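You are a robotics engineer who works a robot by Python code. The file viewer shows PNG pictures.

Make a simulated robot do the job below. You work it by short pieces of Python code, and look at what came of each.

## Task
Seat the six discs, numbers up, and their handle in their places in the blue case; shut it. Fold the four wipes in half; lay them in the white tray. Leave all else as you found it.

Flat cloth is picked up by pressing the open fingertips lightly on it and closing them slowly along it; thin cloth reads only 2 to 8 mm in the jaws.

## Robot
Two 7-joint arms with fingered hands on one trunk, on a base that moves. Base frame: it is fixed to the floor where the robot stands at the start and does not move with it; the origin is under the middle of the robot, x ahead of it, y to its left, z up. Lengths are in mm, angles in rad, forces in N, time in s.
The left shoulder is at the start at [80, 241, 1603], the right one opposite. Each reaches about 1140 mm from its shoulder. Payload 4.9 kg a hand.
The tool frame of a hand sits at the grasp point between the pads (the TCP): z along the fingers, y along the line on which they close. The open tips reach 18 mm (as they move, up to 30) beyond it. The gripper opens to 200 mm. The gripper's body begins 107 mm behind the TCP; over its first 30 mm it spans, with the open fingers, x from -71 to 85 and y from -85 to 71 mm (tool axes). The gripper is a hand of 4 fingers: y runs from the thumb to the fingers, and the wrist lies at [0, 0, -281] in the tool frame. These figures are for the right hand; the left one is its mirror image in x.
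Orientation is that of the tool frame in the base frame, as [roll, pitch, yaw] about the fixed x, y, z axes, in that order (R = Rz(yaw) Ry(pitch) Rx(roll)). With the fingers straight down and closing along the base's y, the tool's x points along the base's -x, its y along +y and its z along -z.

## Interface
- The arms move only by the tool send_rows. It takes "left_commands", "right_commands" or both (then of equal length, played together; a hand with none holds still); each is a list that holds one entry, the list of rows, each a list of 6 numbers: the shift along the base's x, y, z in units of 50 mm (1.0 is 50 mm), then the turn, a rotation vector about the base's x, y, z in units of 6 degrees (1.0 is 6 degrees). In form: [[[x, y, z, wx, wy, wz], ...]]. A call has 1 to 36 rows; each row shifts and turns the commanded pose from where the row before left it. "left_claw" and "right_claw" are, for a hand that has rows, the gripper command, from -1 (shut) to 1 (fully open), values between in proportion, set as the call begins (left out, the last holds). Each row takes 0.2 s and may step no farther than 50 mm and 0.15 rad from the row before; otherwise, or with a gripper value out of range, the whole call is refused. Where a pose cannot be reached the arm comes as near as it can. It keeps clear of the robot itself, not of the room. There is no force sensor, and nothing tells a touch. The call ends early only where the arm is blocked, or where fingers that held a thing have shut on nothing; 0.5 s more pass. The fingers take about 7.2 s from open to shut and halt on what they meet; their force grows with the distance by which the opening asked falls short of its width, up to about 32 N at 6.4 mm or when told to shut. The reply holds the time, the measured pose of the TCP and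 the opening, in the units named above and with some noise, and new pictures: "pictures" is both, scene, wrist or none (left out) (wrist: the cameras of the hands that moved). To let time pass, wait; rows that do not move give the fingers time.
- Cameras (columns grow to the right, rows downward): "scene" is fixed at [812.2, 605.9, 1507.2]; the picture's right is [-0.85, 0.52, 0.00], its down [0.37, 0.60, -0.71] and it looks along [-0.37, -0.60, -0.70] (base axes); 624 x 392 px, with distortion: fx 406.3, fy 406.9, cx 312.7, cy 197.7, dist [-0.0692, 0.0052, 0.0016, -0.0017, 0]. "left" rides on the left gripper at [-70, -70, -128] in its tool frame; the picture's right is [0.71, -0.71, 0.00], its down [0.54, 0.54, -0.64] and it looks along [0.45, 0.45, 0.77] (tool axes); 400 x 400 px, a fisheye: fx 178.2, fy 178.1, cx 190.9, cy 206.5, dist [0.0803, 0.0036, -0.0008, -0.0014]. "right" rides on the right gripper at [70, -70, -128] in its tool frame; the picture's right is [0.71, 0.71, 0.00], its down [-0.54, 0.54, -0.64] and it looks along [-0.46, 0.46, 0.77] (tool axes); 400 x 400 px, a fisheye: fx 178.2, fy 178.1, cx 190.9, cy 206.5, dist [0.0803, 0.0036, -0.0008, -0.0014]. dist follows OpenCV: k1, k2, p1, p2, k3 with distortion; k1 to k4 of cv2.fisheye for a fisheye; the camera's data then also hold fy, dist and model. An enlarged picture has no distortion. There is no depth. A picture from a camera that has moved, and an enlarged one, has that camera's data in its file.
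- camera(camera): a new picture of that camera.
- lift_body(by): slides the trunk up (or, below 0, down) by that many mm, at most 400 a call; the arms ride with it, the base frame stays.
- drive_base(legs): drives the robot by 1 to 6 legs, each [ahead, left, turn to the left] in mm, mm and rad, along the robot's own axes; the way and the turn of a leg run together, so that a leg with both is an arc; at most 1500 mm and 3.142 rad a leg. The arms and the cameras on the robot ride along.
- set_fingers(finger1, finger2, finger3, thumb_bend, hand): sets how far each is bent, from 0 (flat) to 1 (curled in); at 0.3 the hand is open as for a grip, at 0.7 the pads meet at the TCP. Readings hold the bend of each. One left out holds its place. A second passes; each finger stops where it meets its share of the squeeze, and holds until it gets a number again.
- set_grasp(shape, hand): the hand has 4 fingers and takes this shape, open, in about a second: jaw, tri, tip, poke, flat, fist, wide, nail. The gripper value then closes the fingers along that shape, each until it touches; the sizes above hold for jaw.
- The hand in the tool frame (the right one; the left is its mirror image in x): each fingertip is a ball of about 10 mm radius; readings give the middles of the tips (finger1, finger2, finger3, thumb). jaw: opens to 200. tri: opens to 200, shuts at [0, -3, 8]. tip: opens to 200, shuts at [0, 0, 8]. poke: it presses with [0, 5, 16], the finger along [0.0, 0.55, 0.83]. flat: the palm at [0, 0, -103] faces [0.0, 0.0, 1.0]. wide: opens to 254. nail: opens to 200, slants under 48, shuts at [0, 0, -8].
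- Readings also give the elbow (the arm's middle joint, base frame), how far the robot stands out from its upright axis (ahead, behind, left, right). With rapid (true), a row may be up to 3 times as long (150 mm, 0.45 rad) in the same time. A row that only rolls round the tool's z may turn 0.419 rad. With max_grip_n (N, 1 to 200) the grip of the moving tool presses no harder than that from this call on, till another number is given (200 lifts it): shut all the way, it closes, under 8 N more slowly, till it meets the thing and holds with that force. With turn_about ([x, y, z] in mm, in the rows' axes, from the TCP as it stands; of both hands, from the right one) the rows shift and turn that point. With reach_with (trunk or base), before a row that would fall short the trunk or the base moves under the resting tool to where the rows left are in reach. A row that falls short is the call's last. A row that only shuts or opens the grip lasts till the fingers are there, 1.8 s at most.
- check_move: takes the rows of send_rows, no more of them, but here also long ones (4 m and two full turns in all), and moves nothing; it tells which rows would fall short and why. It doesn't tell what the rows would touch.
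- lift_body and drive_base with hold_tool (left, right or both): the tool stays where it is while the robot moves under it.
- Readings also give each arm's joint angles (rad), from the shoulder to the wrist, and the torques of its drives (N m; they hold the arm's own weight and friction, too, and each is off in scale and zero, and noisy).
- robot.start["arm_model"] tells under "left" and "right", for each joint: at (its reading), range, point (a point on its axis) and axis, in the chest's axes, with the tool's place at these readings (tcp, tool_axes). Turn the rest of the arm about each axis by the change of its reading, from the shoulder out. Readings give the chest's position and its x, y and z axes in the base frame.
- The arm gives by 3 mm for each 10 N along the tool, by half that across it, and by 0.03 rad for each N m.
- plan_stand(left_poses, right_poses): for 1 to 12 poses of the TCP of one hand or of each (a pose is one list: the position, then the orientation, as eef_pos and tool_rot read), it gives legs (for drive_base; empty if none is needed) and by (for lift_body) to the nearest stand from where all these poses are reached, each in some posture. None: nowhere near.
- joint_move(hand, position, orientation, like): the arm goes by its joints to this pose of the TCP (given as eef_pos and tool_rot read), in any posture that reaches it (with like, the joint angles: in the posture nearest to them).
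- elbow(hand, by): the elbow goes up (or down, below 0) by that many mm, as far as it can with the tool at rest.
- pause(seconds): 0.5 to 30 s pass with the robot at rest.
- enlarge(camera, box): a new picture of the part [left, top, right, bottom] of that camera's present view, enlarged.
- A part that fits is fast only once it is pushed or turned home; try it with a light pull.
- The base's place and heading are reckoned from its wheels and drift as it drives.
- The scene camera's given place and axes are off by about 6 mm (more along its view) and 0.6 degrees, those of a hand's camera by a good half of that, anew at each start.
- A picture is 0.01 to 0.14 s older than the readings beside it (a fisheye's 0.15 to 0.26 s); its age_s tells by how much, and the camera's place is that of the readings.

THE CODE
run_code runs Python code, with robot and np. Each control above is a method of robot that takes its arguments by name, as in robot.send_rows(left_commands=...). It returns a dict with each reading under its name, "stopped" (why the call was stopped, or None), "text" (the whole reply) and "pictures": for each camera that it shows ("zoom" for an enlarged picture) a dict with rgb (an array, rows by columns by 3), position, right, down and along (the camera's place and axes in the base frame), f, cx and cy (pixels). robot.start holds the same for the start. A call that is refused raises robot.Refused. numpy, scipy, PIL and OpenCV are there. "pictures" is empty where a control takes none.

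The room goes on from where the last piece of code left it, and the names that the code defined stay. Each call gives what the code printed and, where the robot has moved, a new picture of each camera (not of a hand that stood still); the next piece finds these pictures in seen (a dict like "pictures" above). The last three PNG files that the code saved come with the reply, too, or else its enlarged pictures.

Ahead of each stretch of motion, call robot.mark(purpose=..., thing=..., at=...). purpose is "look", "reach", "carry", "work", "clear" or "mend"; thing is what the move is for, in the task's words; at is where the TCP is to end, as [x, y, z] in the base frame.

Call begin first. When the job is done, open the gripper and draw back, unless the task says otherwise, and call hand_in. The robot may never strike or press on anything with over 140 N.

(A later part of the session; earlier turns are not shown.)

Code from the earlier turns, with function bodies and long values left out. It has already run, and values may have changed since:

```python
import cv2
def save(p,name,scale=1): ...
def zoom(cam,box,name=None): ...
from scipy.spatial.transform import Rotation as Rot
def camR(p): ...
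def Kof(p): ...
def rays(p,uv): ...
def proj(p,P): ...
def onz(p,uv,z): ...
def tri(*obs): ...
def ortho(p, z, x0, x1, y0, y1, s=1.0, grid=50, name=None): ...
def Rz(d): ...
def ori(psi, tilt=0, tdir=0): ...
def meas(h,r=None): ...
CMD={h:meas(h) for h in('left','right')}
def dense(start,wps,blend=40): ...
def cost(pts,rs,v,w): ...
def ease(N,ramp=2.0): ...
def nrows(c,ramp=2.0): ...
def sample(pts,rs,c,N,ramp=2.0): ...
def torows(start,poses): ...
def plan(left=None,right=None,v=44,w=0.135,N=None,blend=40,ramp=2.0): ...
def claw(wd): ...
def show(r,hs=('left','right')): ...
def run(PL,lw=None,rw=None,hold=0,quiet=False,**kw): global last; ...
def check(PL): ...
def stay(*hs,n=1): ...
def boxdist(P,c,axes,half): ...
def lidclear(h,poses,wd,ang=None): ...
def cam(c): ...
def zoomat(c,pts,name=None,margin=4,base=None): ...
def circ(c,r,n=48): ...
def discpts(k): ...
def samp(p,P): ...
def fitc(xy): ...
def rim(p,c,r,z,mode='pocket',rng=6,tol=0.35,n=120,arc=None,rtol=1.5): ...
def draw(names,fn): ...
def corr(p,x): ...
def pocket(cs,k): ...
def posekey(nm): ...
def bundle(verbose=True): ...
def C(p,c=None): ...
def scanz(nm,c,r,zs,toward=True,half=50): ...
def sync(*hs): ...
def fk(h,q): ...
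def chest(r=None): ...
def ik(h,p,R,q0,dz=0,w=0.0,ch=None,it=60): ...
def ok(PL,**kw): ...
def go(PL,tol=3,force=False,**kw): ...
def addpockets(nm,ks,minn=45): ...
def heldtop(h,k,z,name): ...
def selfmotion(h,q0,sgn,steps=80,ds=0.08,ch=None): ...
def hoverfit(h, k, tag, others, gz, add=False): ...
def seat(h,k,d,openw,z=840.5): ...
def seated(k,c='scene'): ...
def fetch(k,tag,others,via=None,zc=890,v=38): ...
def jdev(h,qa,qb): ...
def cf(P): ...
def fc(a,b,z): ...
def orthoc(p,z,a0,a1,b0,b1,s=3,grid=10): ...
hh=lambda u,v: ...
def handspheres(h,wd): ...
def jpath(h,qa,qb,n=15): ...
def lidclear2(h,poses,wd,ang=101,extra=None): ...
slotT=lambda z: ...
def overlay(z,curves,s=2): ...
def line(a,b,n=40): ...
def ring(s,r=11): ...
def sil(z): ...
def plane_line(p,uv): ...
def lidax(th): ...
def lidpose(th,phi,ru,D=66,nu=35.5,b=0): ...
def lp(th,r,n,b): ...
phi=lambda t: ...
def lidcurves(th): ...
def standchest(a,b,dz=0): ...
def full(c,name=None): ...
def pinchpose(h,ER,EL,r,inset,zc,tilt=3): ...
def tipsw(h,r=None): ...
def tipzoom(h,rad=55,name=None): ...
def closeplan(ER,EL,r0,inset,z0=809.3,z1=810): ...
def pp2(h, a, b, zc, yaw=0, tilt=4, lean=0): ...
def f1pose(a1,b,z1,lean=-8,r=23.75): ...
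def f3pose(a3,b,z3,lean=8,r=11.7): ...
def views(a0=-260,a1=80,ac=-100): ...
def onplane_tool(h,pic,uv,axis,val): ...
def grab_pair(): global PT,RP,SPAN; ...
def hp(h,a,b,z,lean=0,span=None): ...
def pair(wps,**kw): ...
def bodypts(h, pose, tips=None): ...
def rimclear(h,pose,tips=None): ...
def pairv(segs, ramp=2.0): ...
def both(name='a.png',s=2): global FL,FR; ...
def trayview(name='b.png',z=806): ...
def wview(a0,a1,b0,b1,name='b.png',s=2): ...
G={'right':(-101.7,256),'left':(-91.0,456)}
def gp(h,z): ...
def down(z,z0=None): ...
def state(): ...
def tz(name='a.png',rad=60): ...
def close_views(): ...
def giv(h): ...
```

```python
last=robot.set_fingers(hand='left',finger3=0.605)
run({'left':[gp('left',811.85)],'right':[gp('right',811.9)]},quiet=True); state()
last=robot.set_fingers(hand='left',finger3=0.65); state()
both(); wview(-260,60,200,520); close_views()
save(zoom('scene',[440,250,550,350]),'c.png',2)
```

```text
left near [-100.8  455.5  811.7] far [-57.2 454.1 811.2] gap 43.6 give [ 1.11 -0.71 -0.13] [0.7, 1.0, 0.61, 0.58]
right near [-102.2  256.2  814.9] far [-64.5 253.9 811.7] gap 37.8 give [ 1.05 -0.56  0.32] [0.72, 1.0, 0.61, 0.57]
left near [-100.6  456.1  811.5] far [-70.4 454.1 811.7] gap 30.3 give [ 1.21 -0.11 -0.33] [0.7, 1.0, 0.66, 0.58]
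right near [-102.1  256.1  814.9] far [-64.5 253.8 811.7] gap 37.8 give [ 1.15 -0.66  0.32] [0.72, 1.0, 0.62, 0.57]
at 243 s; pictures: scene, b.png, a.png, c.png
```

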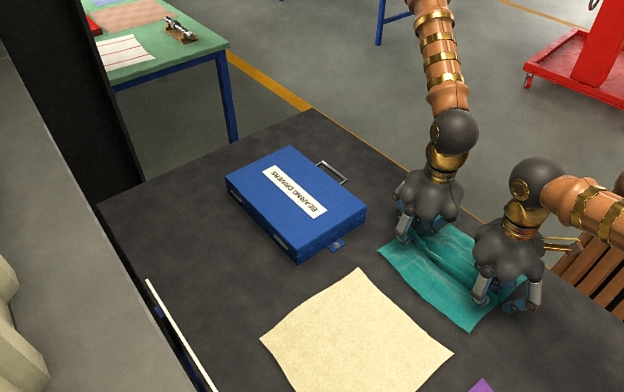

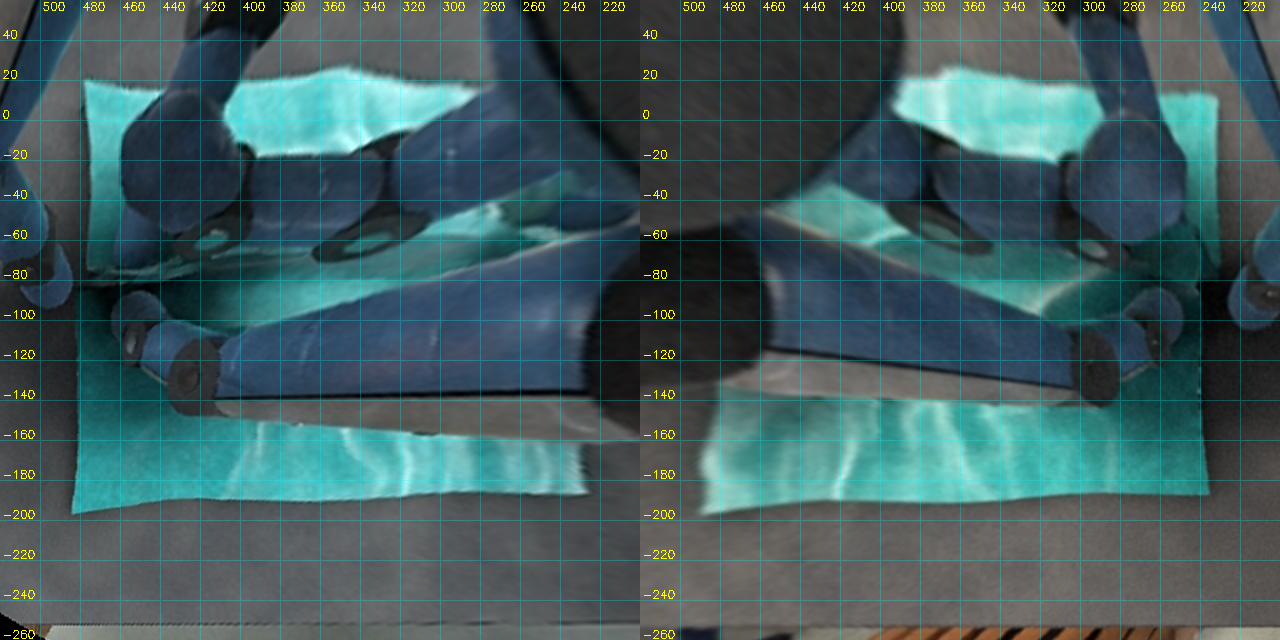

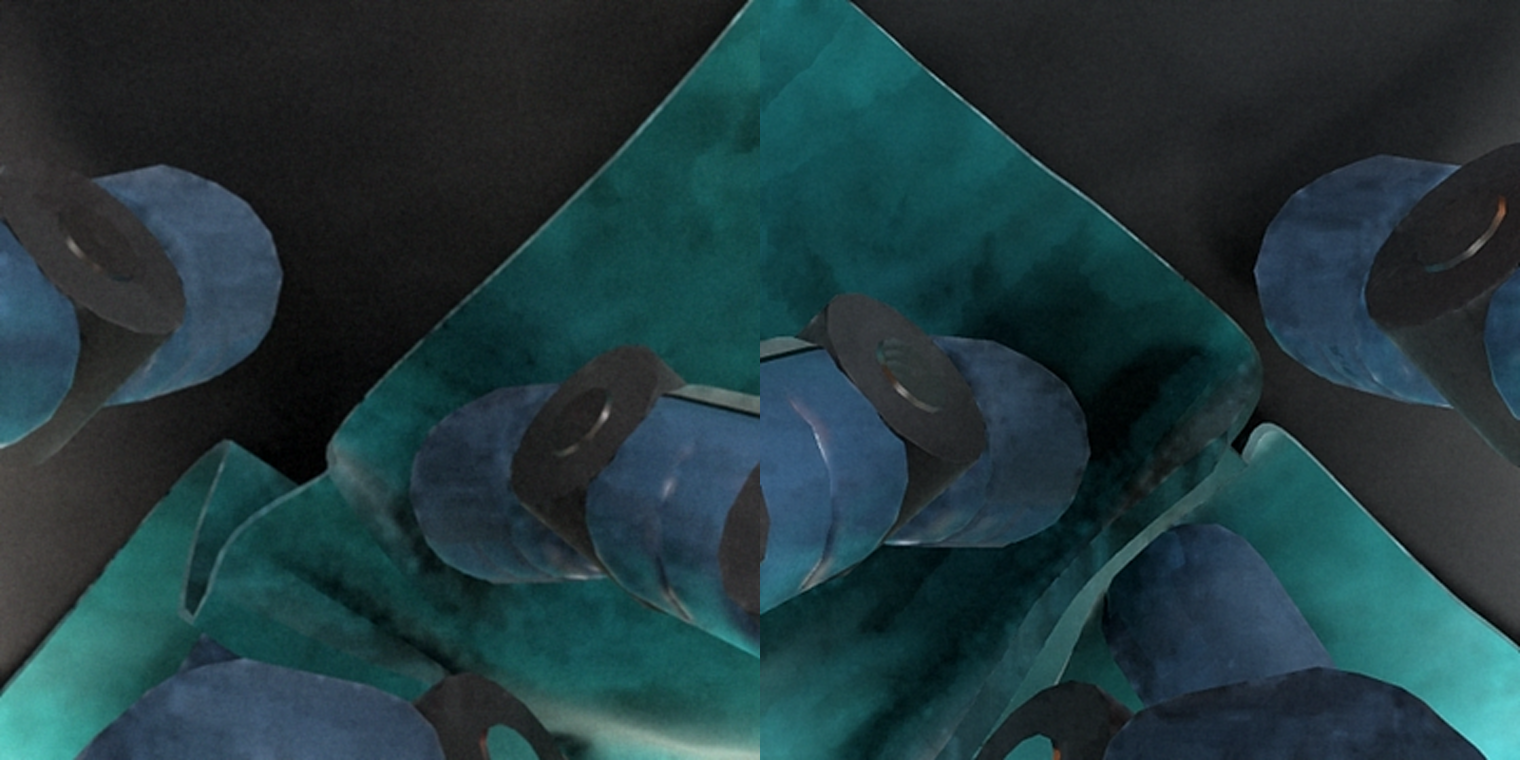

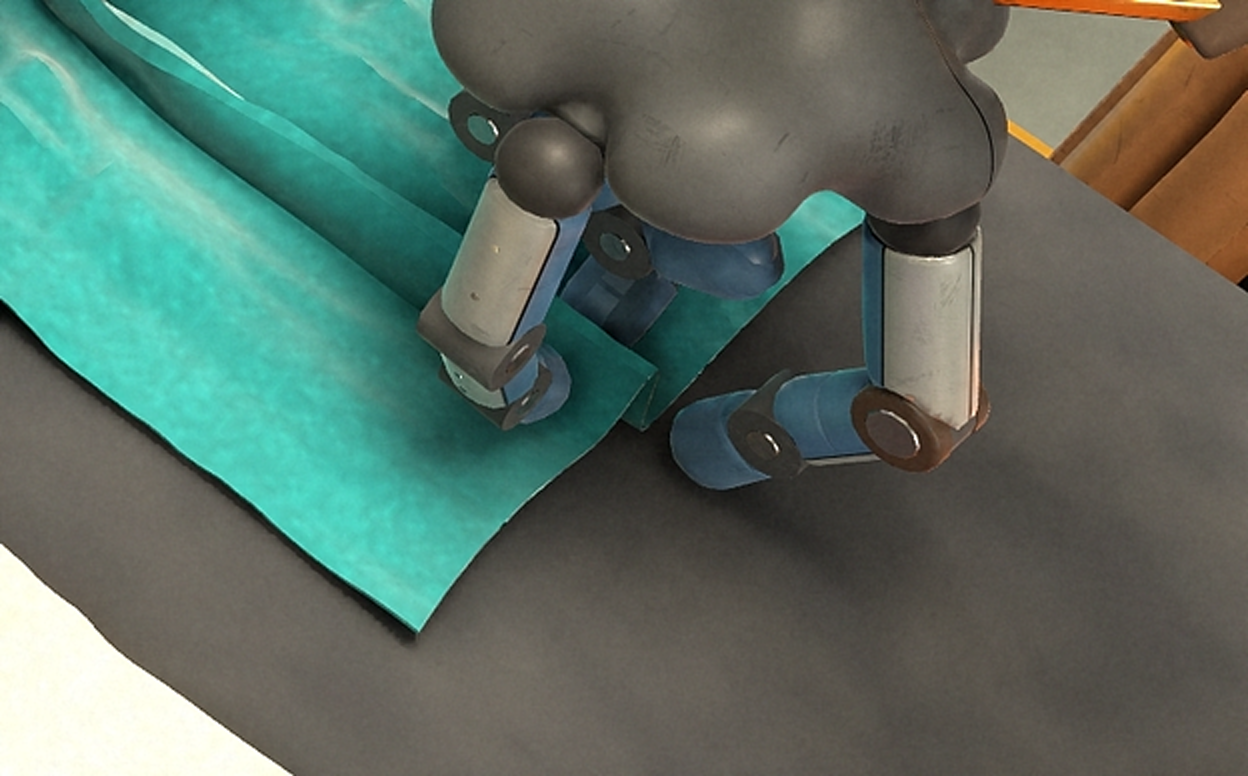

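```python
last=robot.set_fingers(hand='left',finger1=0.72,finger3=0.72)
last=robot.set_fingers(hand='right',finger3=0.66); state()
if giv('right')<1.5: last=robot.set_fingers(hand='right',finger1=0.72,finger3=0.72)
state(); both(); wview(-260,60,200,520); close_views()
save(zoom('scene',[360,195,550,350]),'c.png',2)
```

```text
left near [-96.4 455.7 814.7] far [-76.3 455.2 811.2] gap 20.4 give [ 2.61 -0.11  1.27] [0.71, 1.0, 0.69, 0.58]
right near [-102.   256.1  814.9] far [-75.5 253.5 812.3] gap 26.8 give [ 1.25 -0.66  0.32] [0.72, 1.0, 0.66, 0.57]
left near [-96.5 455.7 814.6] far [-76.4 454.7 812.3] gap 20.2 give [ 2.51 -0.11  1.17] [0.71, 1.0, 0.69, 0.58]
right near [-103.1  255.4  814.6] far [-83.9 253.7 811.4] gap 19.6 give [ 1.35 -0.56  0.42] [0.71, 1.0, 0.69, 0.57]
at 247 s; pictures: scene, b.png, a.png, c.png
```

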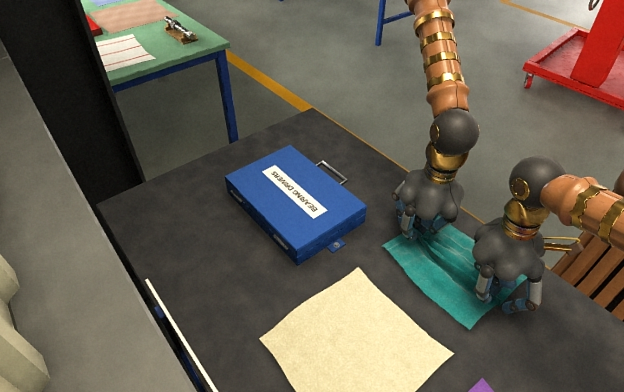

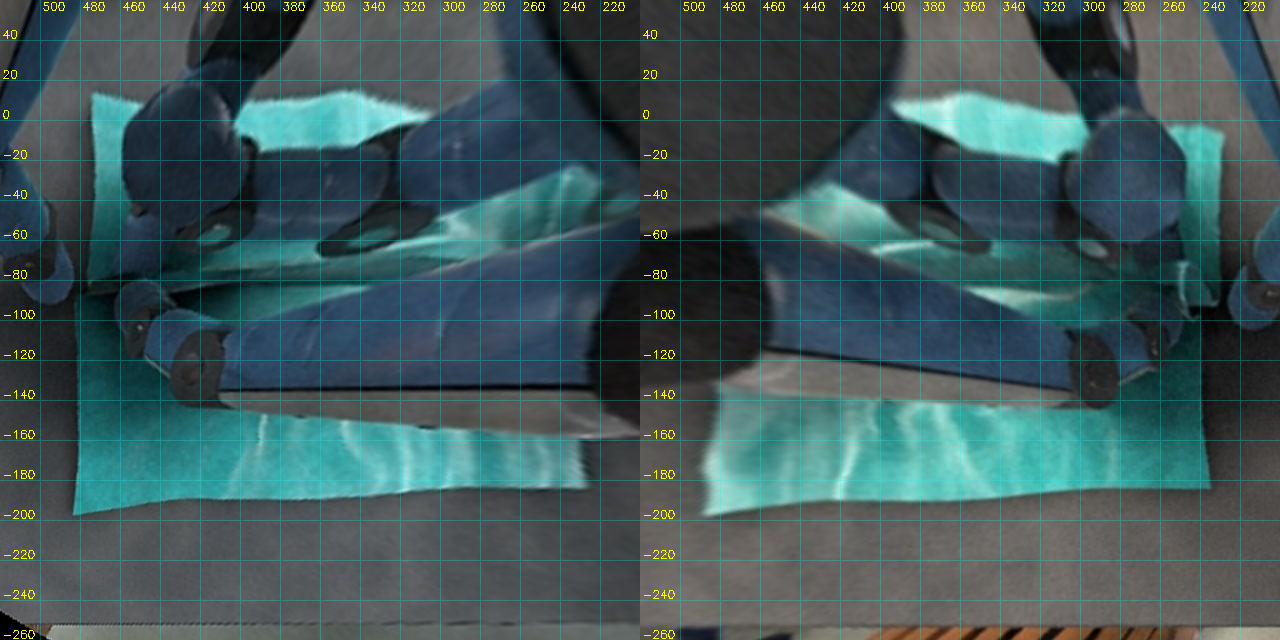

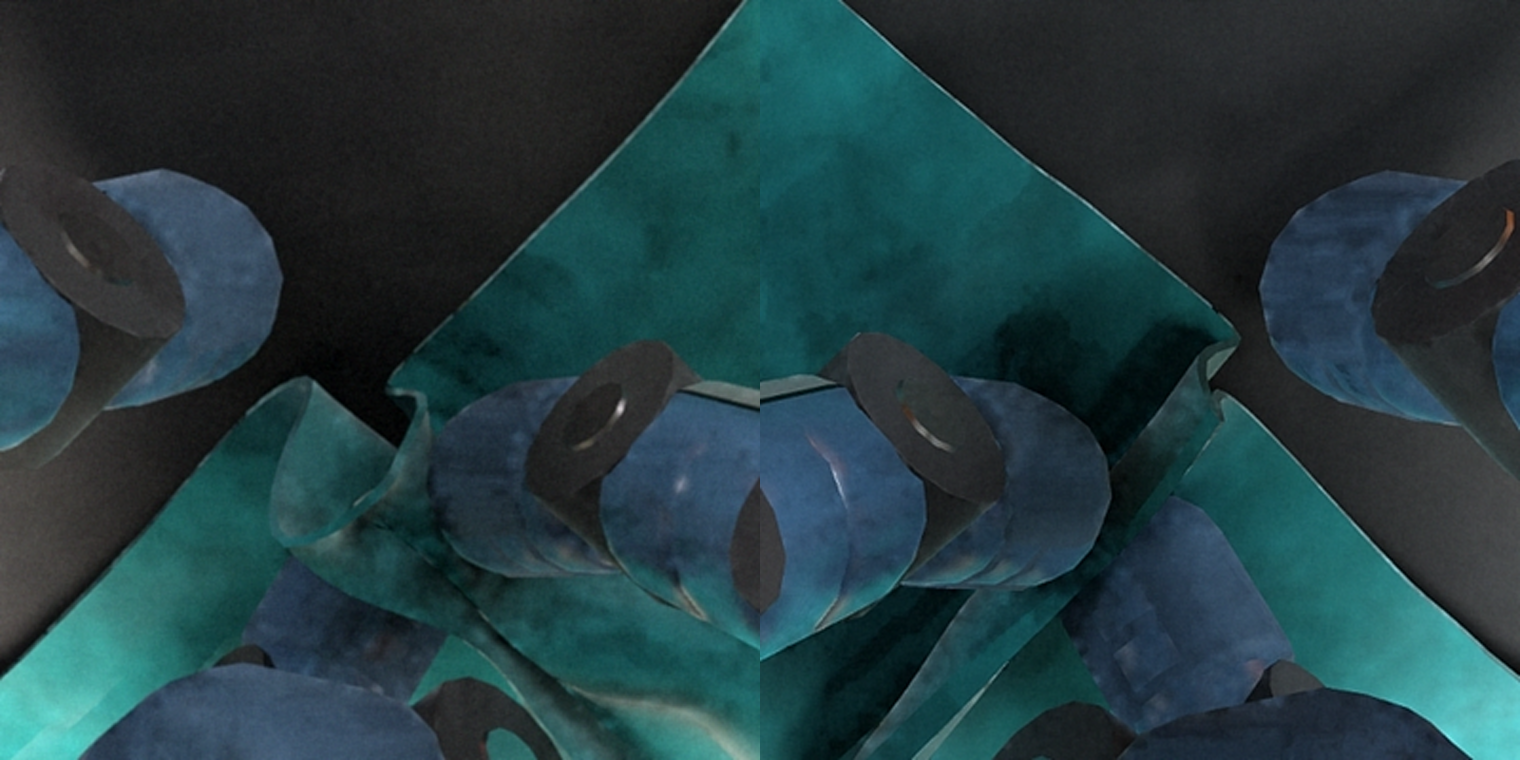

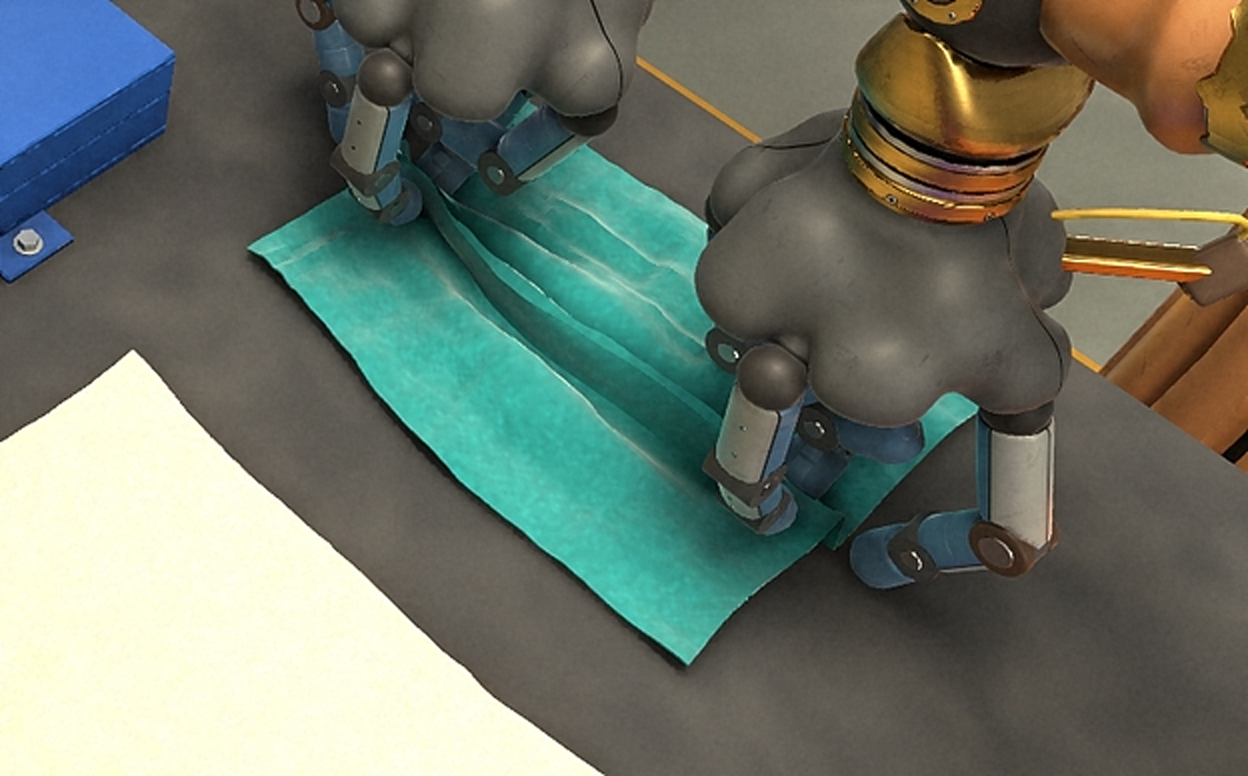

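```python
robot.mark(purpose='work',thing='teal wipe (fold in half)',at=gp('right',845)[0].tolist())
go({h:[gp(h,z) for z in (813.3,815,818,823,830,838,845)] for h in G})
state(); both(); close_views()
save(zoom('scene',[360,195,550,350]),'c.png',2)
```

```text
t 248.8 stopped None
  right [300.7 220.8 852.6] err [ 0.75 -0.96 -0.38] rot err [ 0.29  0.14 -0.01] w 28.1
  left [280.4 419.4 852.2] err [ 1.41 -0.21 -0.78] rot err [ 0.11 -0.11  0.07] w 27.0
left near [-99.2 455.5 845.2] far [-78.4 454.7 843. ] gap 20.9 give [ 1.41 -0.21 -0.78] [0.71, 1.0, 0.69, 0.58]
right near [-104.4  257.1  845.6] far [-85.1 253.1 845.7] gap 19.7 give [ 0.75 -0.96 -0.38] [0.71, 1.0, 0.69, 0.57]
at 249 s; pictures: scene, right, left, a.png, c.png
```

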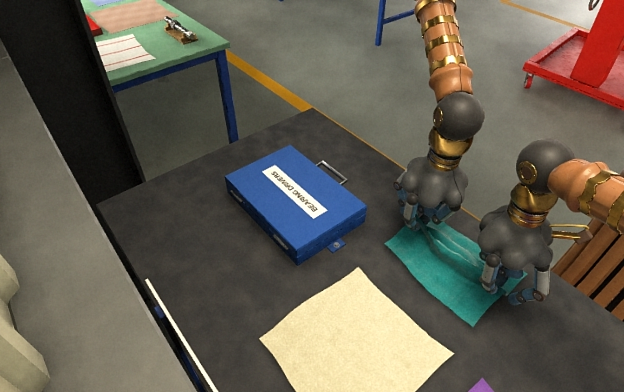

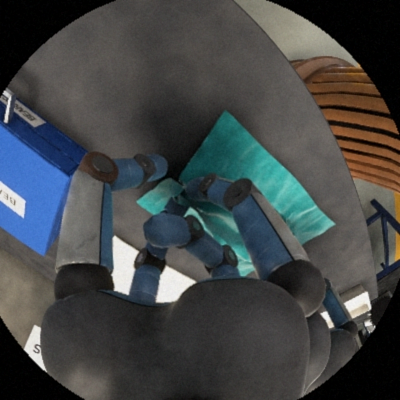

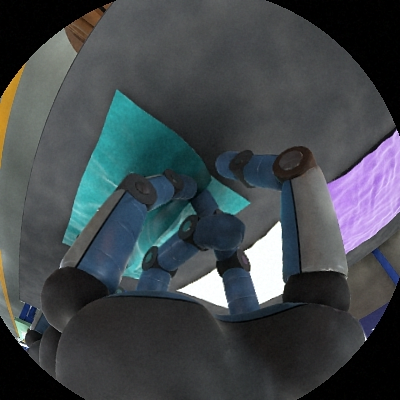

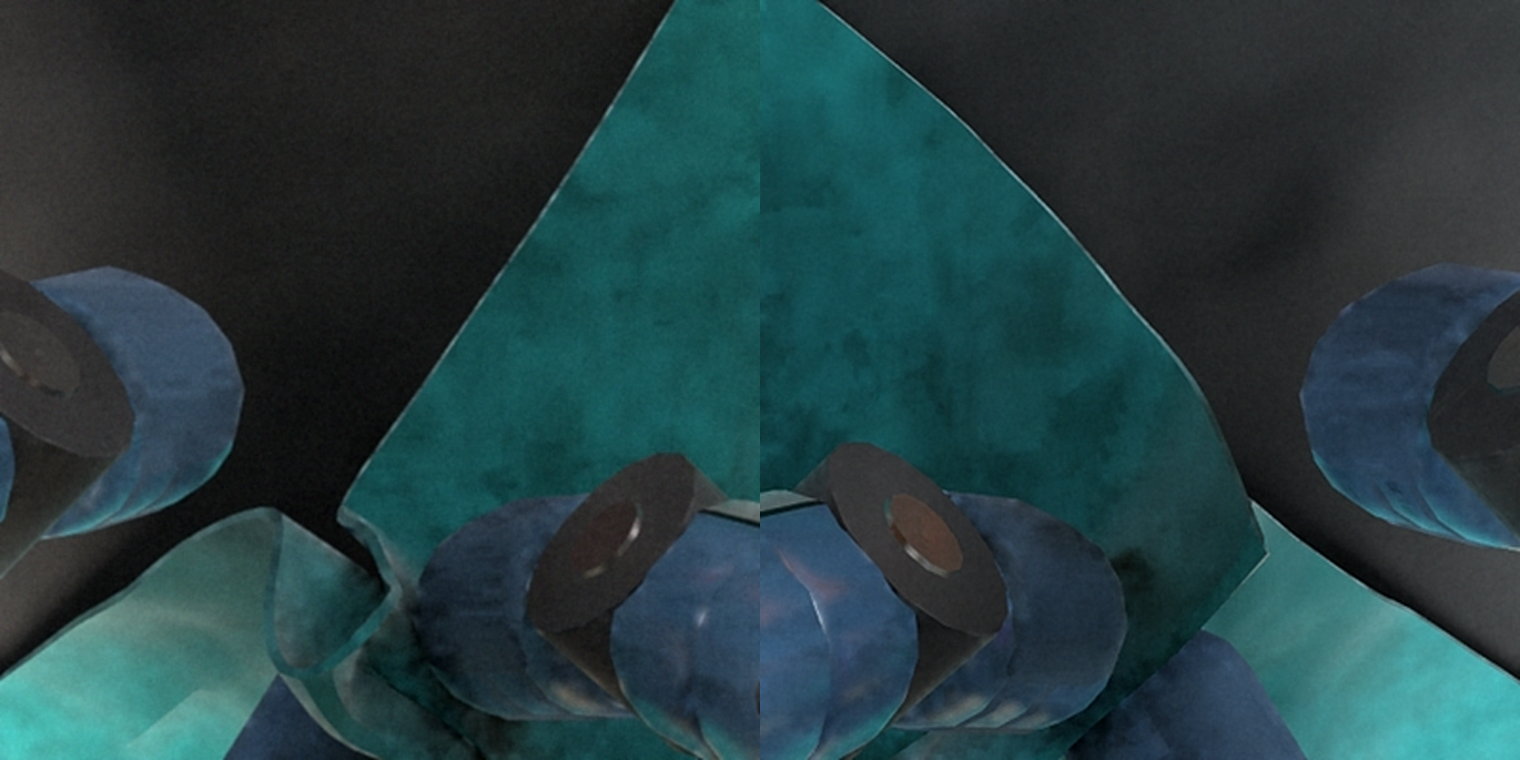

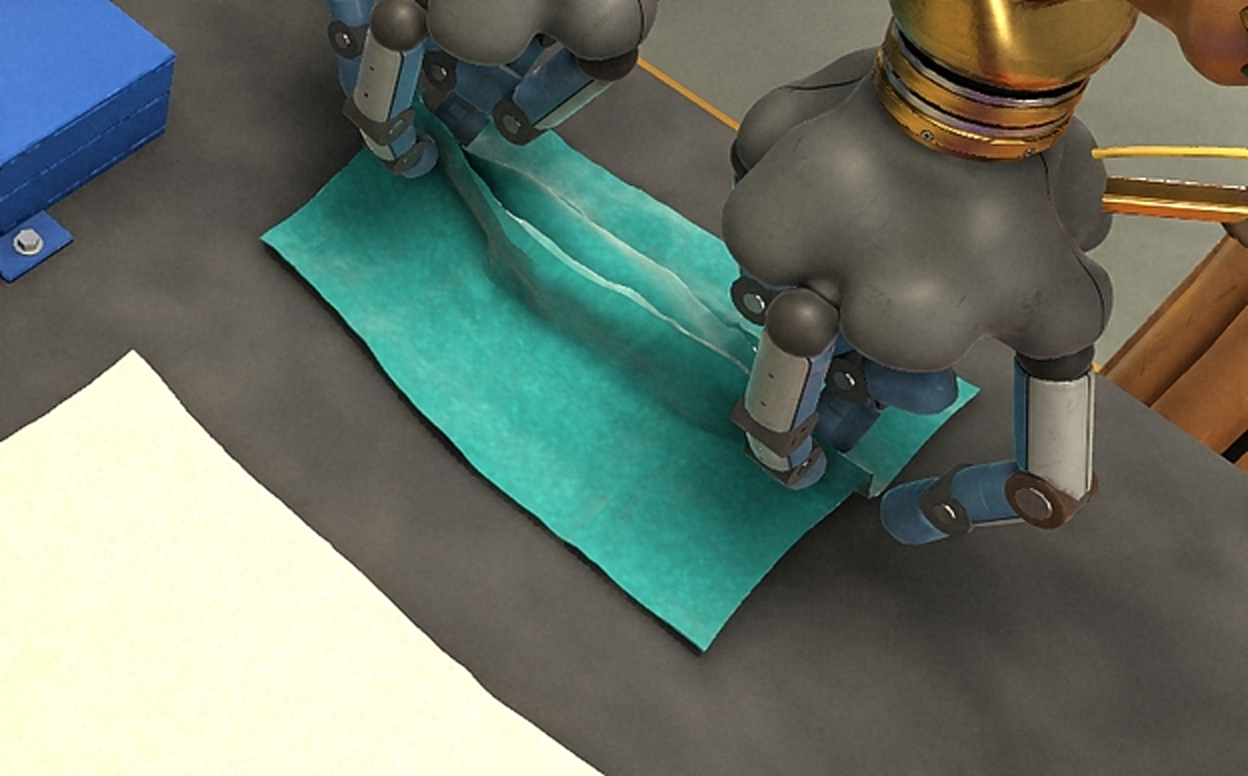

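```python
W=grab_pair()
def align():
    # orientation without the wipe's own yaw
    for h in RP: RP[h]=pp2(h,0,0,0,yaw=0)[1]
def path_from_here(segs):
    # first waypoint = present pose; the wipe's yaw is turned out during the first part of the way
    W={h:cf(CMD[h][0]+CMD[h][1].apply(PT[h])) for h in PT}; M=(W['left']+W['right'])/2
    PL,R=pairv([((M[0],M[1],M[2]),segs[0][1])]+segs[1:])
    n=len(R); k=max(6,int(n*0.45))
    for h in PL:
        p0,R0=hp(h,*M); dp=CMD[h][0]-p0; dr=(CMD[h][1]*R0.inv()).as_rotvec()
        for i in range(n):
            f=1-min(1,max(0,(i-3)/(k-3))); f=f*f*(3-2*f)
            PL[h][i]=(PL[h][i][0]+dp*f,Rot.from_rotvec(dr*f)*PL[h][i][1])
    return PL,R
align()
BT=1005
fw=[((-176,BT,922,2),12),((-163,BT,911,7),13),((-137,BT,895,15),13),((-99,BT,860,25),13),((-66,BT,828,31),13)]
bw=[((-22,BT,922,-2),12),((-35,BT,911,-7),13),((-62,BT,895,-15),13),((-100,BT,860,-23),13),((-133,BT,831,-28),13)]
for nm,lay,a0 in(('fw',fw,-177),('bw',bw,-21)):
    PL,R=path_from_here([(None,16),((-92,358,930),26),((-95,420,985),40),(((a0-95)/2,900,990),42),((a0,BT-4,975),18),((a0,BT,940),12)]+lay)
    print(nm,len(R),ok(PL),[[rimclear(h,hp(h,*w)) for h in('left','right')] for w,_ in lay[-2:]])
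print(robot.start['arm_model']['left'].keys() if hasattr(robot.start['arm_model']['left'],'keys') else '')
```

```text
{'left': array([-90.23, 455.47, 844.87]), 'right': array([-95.34, 256.11, 846.04])} 199.42415307069257
fw 40 True [[(np.float64(23.3), np.float64(843.6)), (np.float64(21.8), np.float64(844.9))], [(np.float64(2.3), np.float64(810.7)), (np.float64(0.5), np.float64(812.0))]]
CHECK: left hand would fall short: row 34, 35, 36 (row 34: joint 1, 3 at its end (1 is at the shoulder); short by 4.0 mm and 0.017 rad; another posture of the arm reaches the last pose; with reach_with the robot looks for a place from which the rows are in reach)
left fingertips at the last pose, as now bent (base frame): [[143.0, 1056.0, 827.0], [117.0, 1075.0, 889.0], [162.0, 1059.0, 834.0], [145.0, 1097.0, 833.0]]
right fingertips at the last pose, as now bent (base frame): [[169.0, 859.0, 826.0], [149.0, 833.0, 888.0], [187.0, 859.0, 835.0], [182.0, 817.0, 832.0]]
bw 40 False [[(np.float64(22.7), np.float64(845.9)), (np.float64(20.6), np.float64(845.1))], [(np.float64(3.2), np.float64(816.1)), (np.float64(1.1), np.float64(815.4))]]
dict_keys(['at', 'range', 'point', 'axis', 'slides', 'tcp', 'tool_axes'])
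at 249 s; pictures: scene
```

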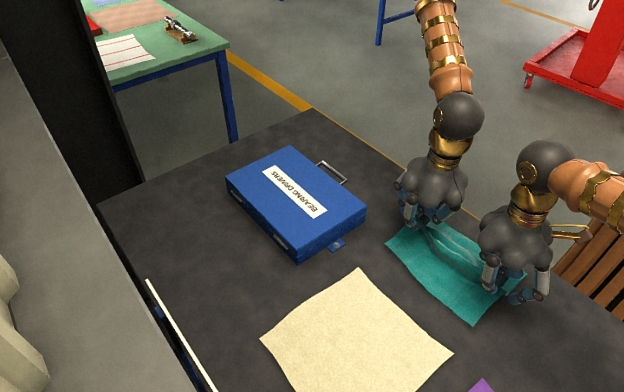

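```python
a0=-170
SP0=SPAN; SPAN=195
PL,R=path_from_here([(None,16),((-92,358,930),26),((-95,420,985),40),((-135,900,990),42),((a0,BT-8,980),18),((a0,BT,962),12)])
robot.mark(purpose='carry',thing='folded teal wipe to the white tray',at=hp('right',-60,BT,828,31)[0].tolist())
print(len(R)); go(PL)
state(); both(); trayview()
```

```text
25
t 255.0 stopped None
  left [ 115.1 1050.   969.7] err [ 0.91 -0.33 -0.42] rot err [-0.2   0.09 -0.22] w 27.0
  right [139.6 857.  969. ] err [-0.02 -0.45  0.06] rot err [ 0.21 -0.2  -0.42] w 28.5
left near [-179.6 1101.9  962.7] far [-158.8 1102.2  960.5] gap 20.9 give [ 0.91 -0.33 -0.42] [0.71, 1.0, 0.69, 0.58]
right near [-179.8  908.6  962. ] far [-160.3  905.5  962.2] gap 19.7 give [-0.02 -0.45  0.06] [0.71, 1.0, 0.69, 0.57]
at 255 s; pictures: scene, right, left, a.png, b.png
```

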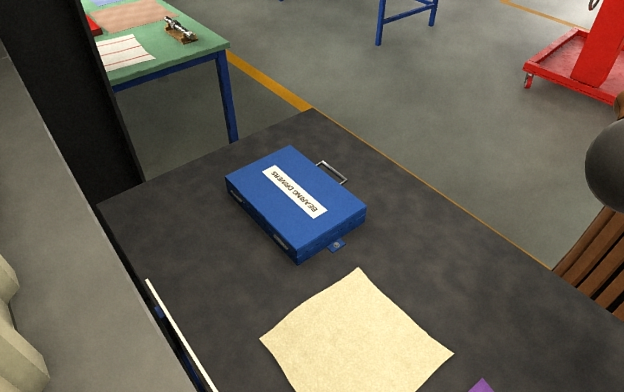

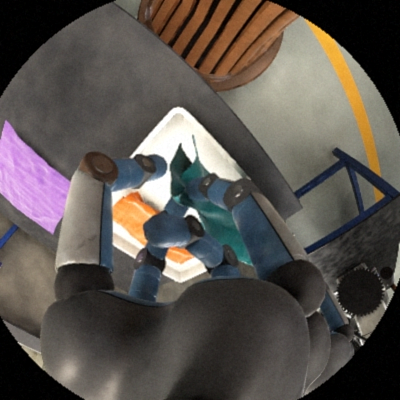

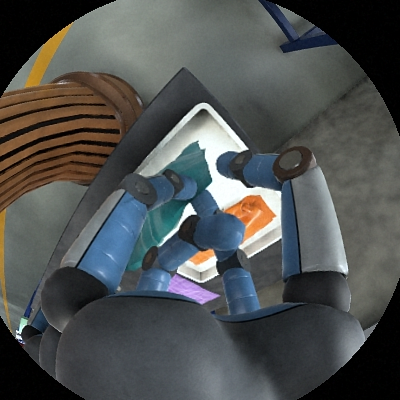

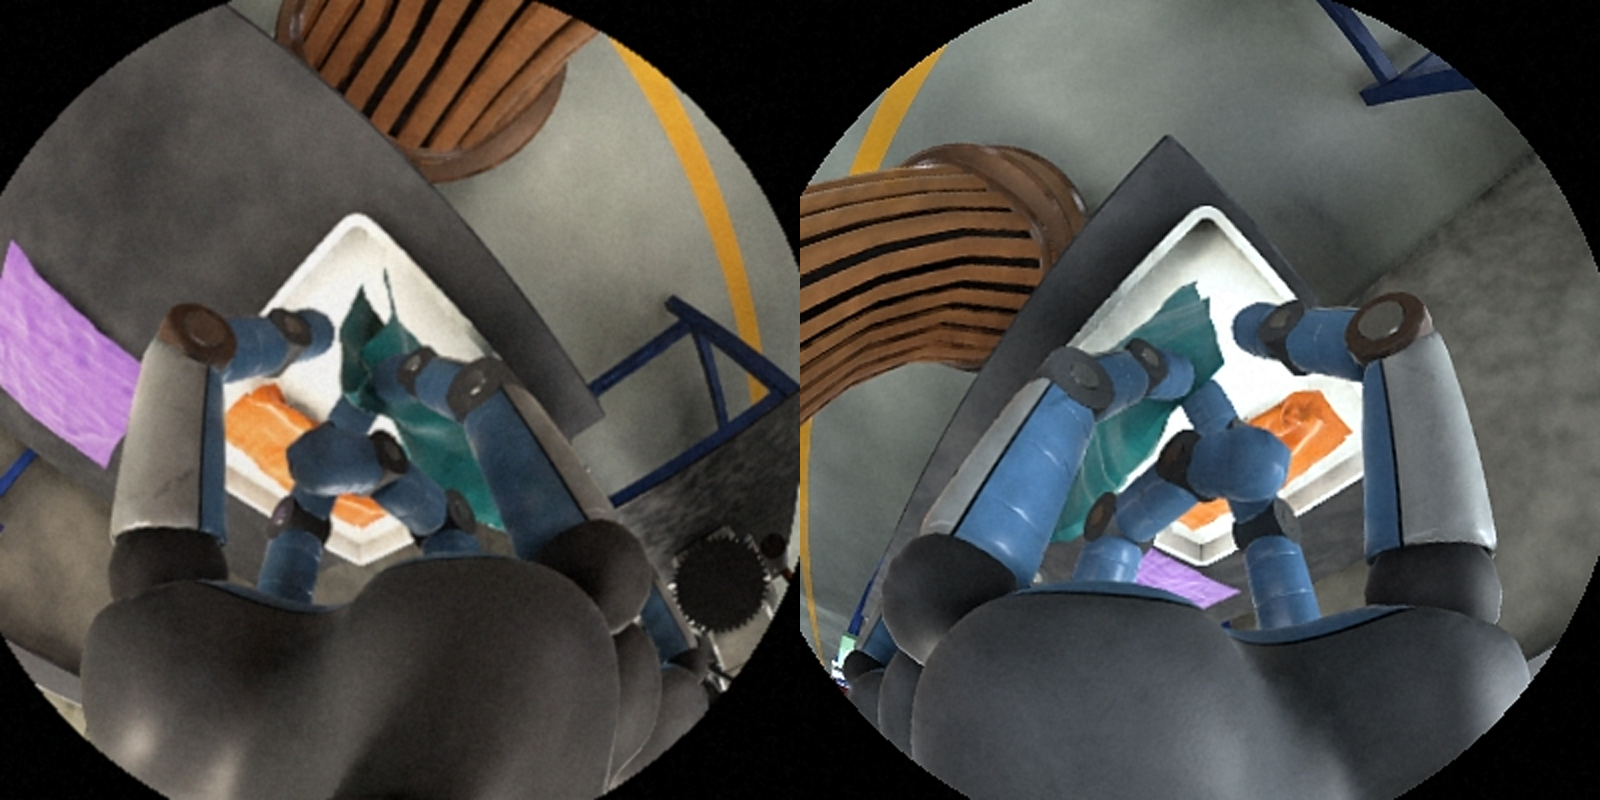

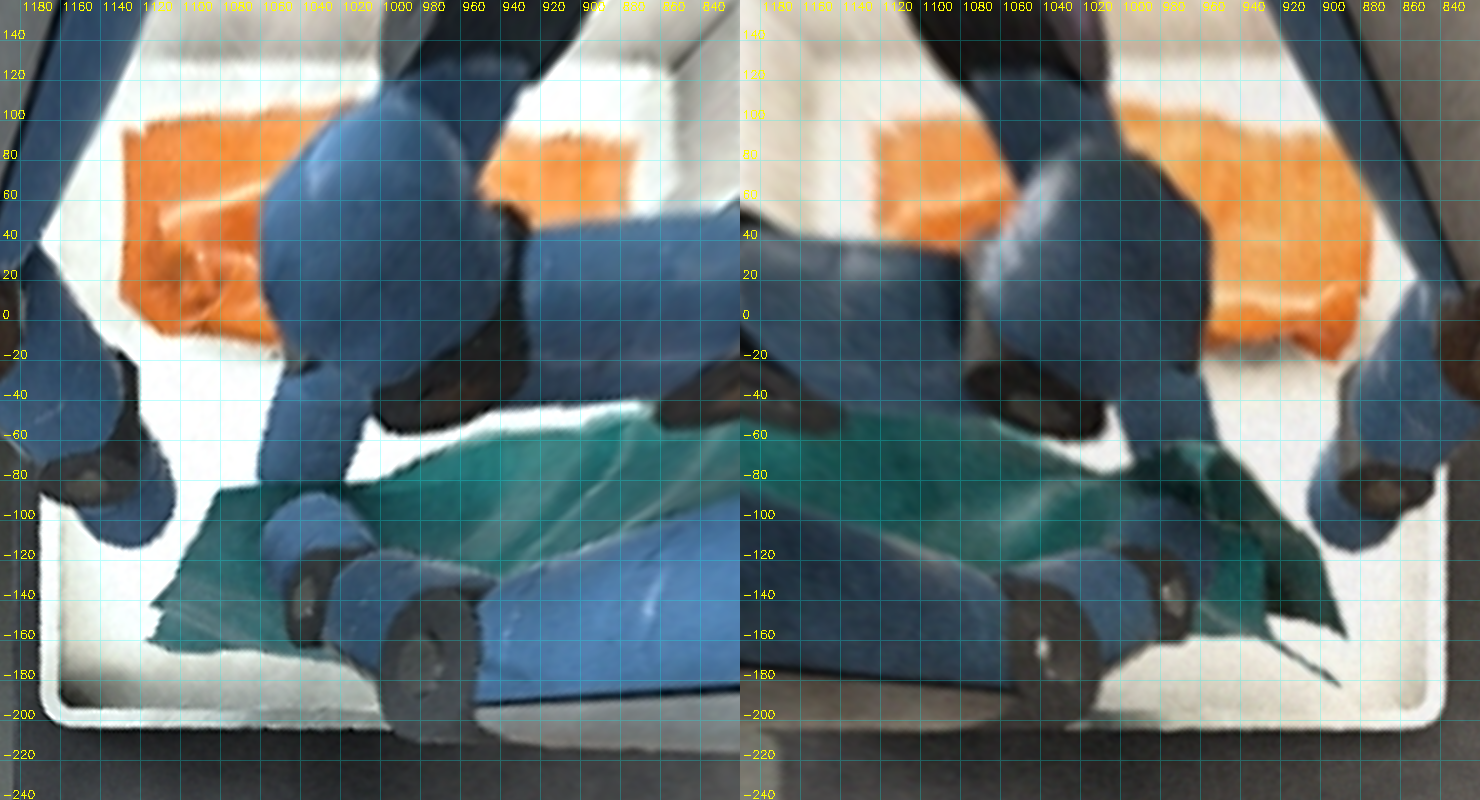

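```python
zl=zoomat('left',np.array([fc(-20,1040,806),fc(115,1040,806),fc(-20,1140,806),fc(115,1140,806)]))
zr=zoomat('right',np.array([fc(-25,865,806),fc(115,865,806),fc(-25,970,806),fc(115,970,806)]))
save(np.hstack([cv2.resize(q['rgb'],None,fx=1.9,fy=1.9,interpolation=cv2.INTER_CUBIC) for q in(zl,zr)]),'c.png')
fw=[((-165,BT,921,1),12),((-154,BT,909,6),13),((-129,BT,893,14),13),((-92,BT,859,25),13),((-60,BT,828,31),13)]
PL,R=pairv([((a0,BT,962),14),((-166,BT,940),14)]+fw)
go(PL); state(); both(); trayview()
```

```text
t 259.1 stopped None
  left [ 228.  1064.6  834.8] err [ 0.53 -0.87 -0.57] rot err [-0.45 -0.06  0.28] w 27.0
  right [251.6 871.6 834.4] err [-0.76 -0.92 -0.14] rot err [ 0.11  0.01 -0.08] w 28.5
left near [ -67.9 1101.3  833.7] far [ -52.1 1102.5  821.1] gap 20.3 give [ 0.53 -0.87 -0.57] [0.71, 1.0, 0.69, 0.58]
right near [-69.3 908.2 832.8] far [-52.5 905.2 822.9] gap 19.7 give [-0.76 -0.92 -0.14] [0.7, 1.0, 0.7, 0.57]
at 259 s; pictures: scene, right, left, c.png, a.png, b.png
```

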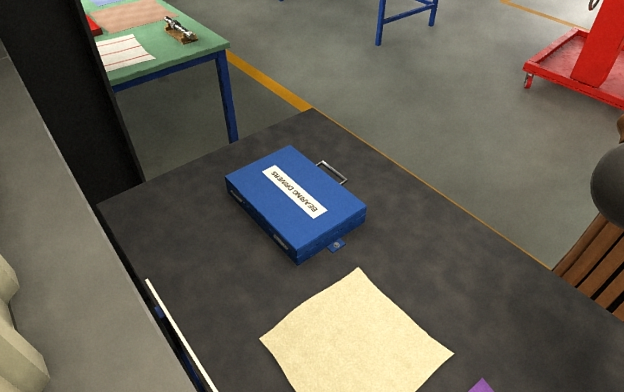

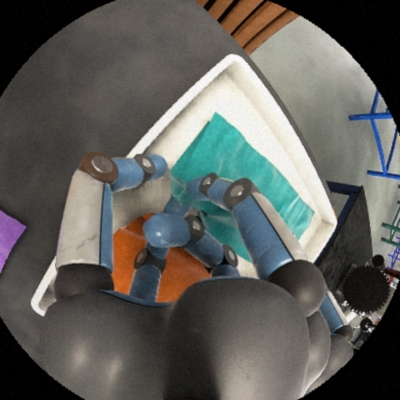

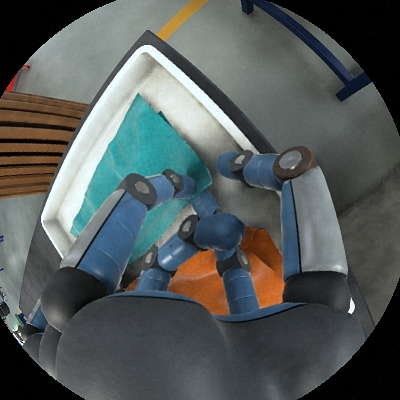

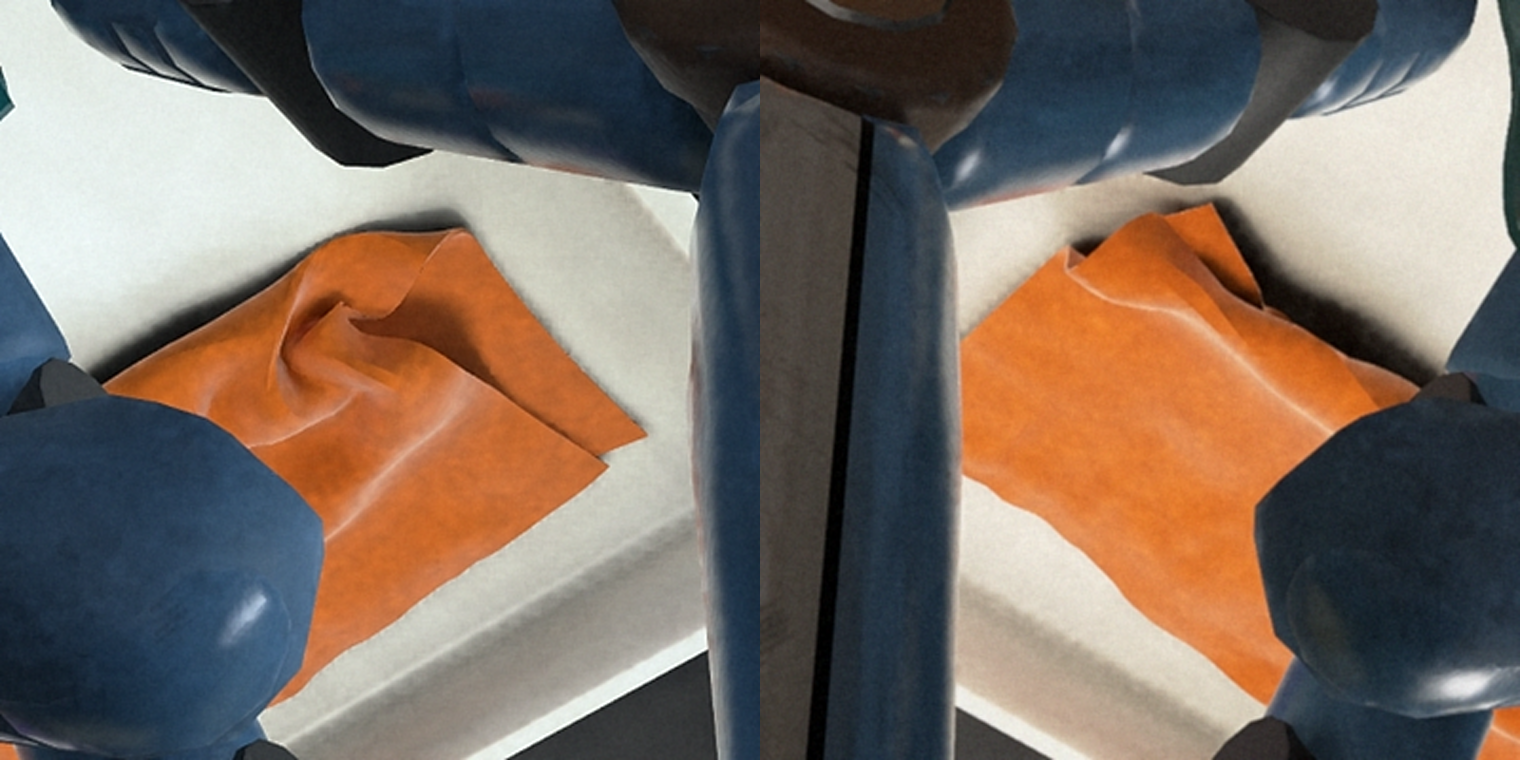

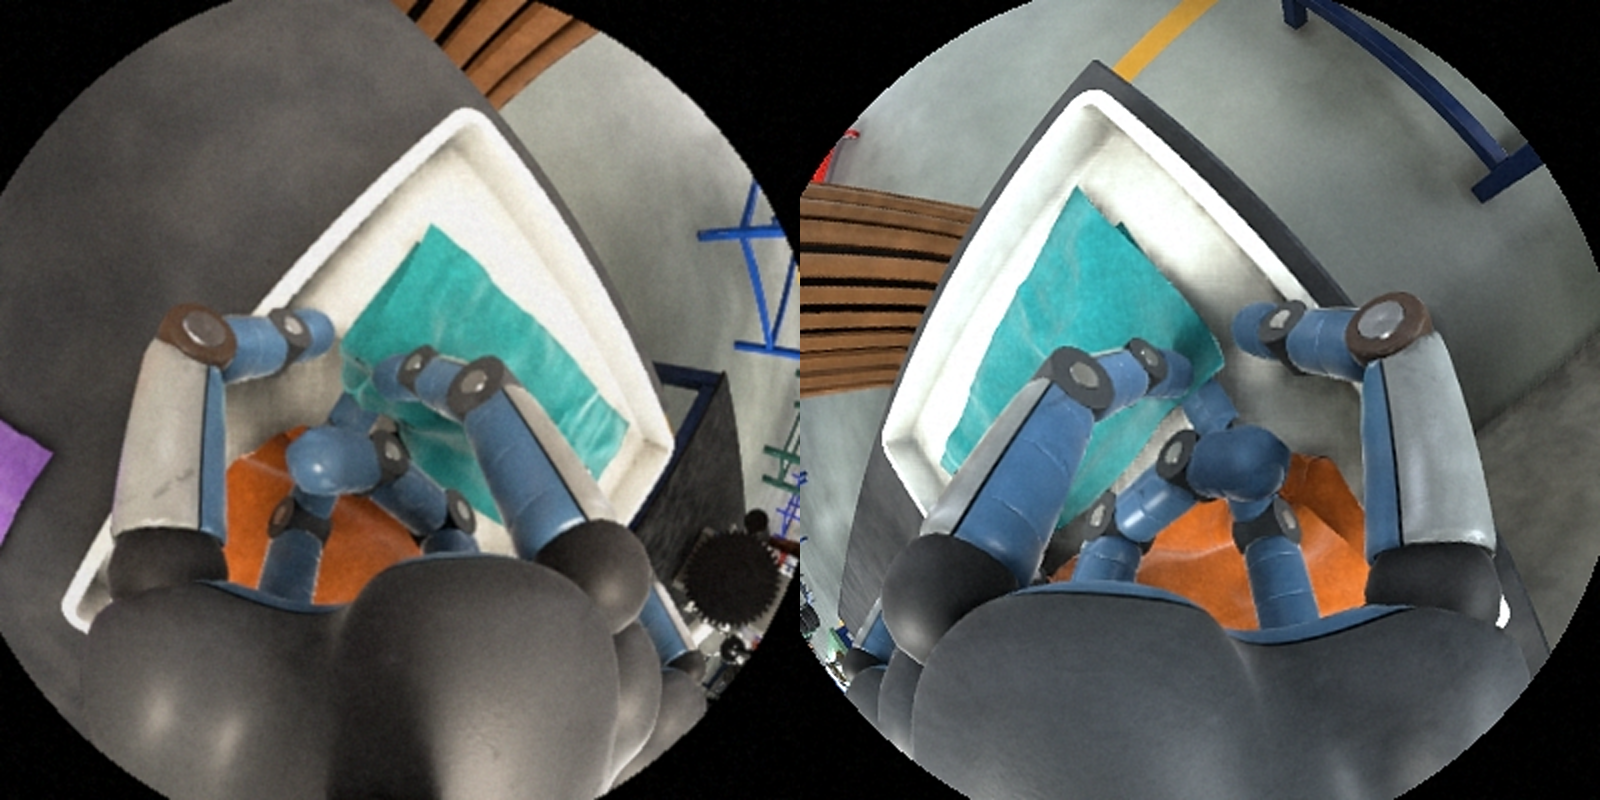

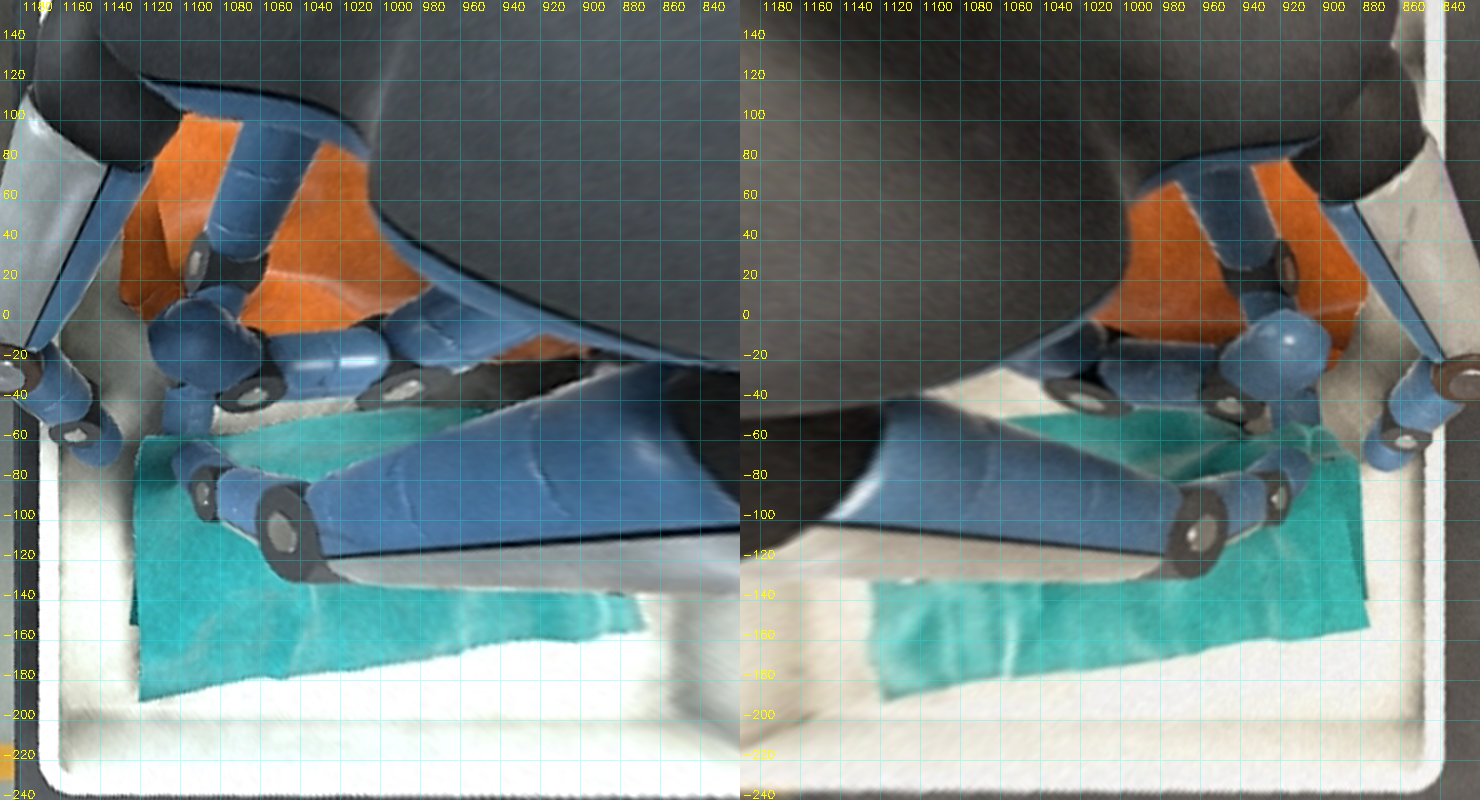

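```python
PL={h:[hp(h,*w) for w in[(-56,BT,828,30),(-50,BT,828,28),(-44,BT,828,26),(-42,BT,828,25)]] for h in('left','right')}
go(PL); both(); trayview()
zl=zoomat('left',np.array([fc(-200,1060,806),fc(-30,1060,806),fc(-200,1140,806),fc(-30,1140,826)]))
zr=zoomat('right',np.array([fc(-170,865,806),fc(-30,865,826),fc(-170,950,806),fc(-30,950,806)]))
save(np.hstack([cv2.resize(q['rgb'],None,fx=1.9,fy=1.9,interpolation=cv2.INTER_CUBIC) for q in(zl,zr)]),'c.png')
```

```text
t 260.2 stopped None
  left [ 245.2 1067.6  835.4] err [ 0.67 -0.15 -0.29] rot err [-0.04  0.21  0.07] w 27.0
  right [269.4 873.5 834.7] err [-0.11 -1.31 -0.08] rot err [0.17 0.   0.02] w 28.5
at 260 s; pictures: scene, right, left, a.png, b.png, c.png
```

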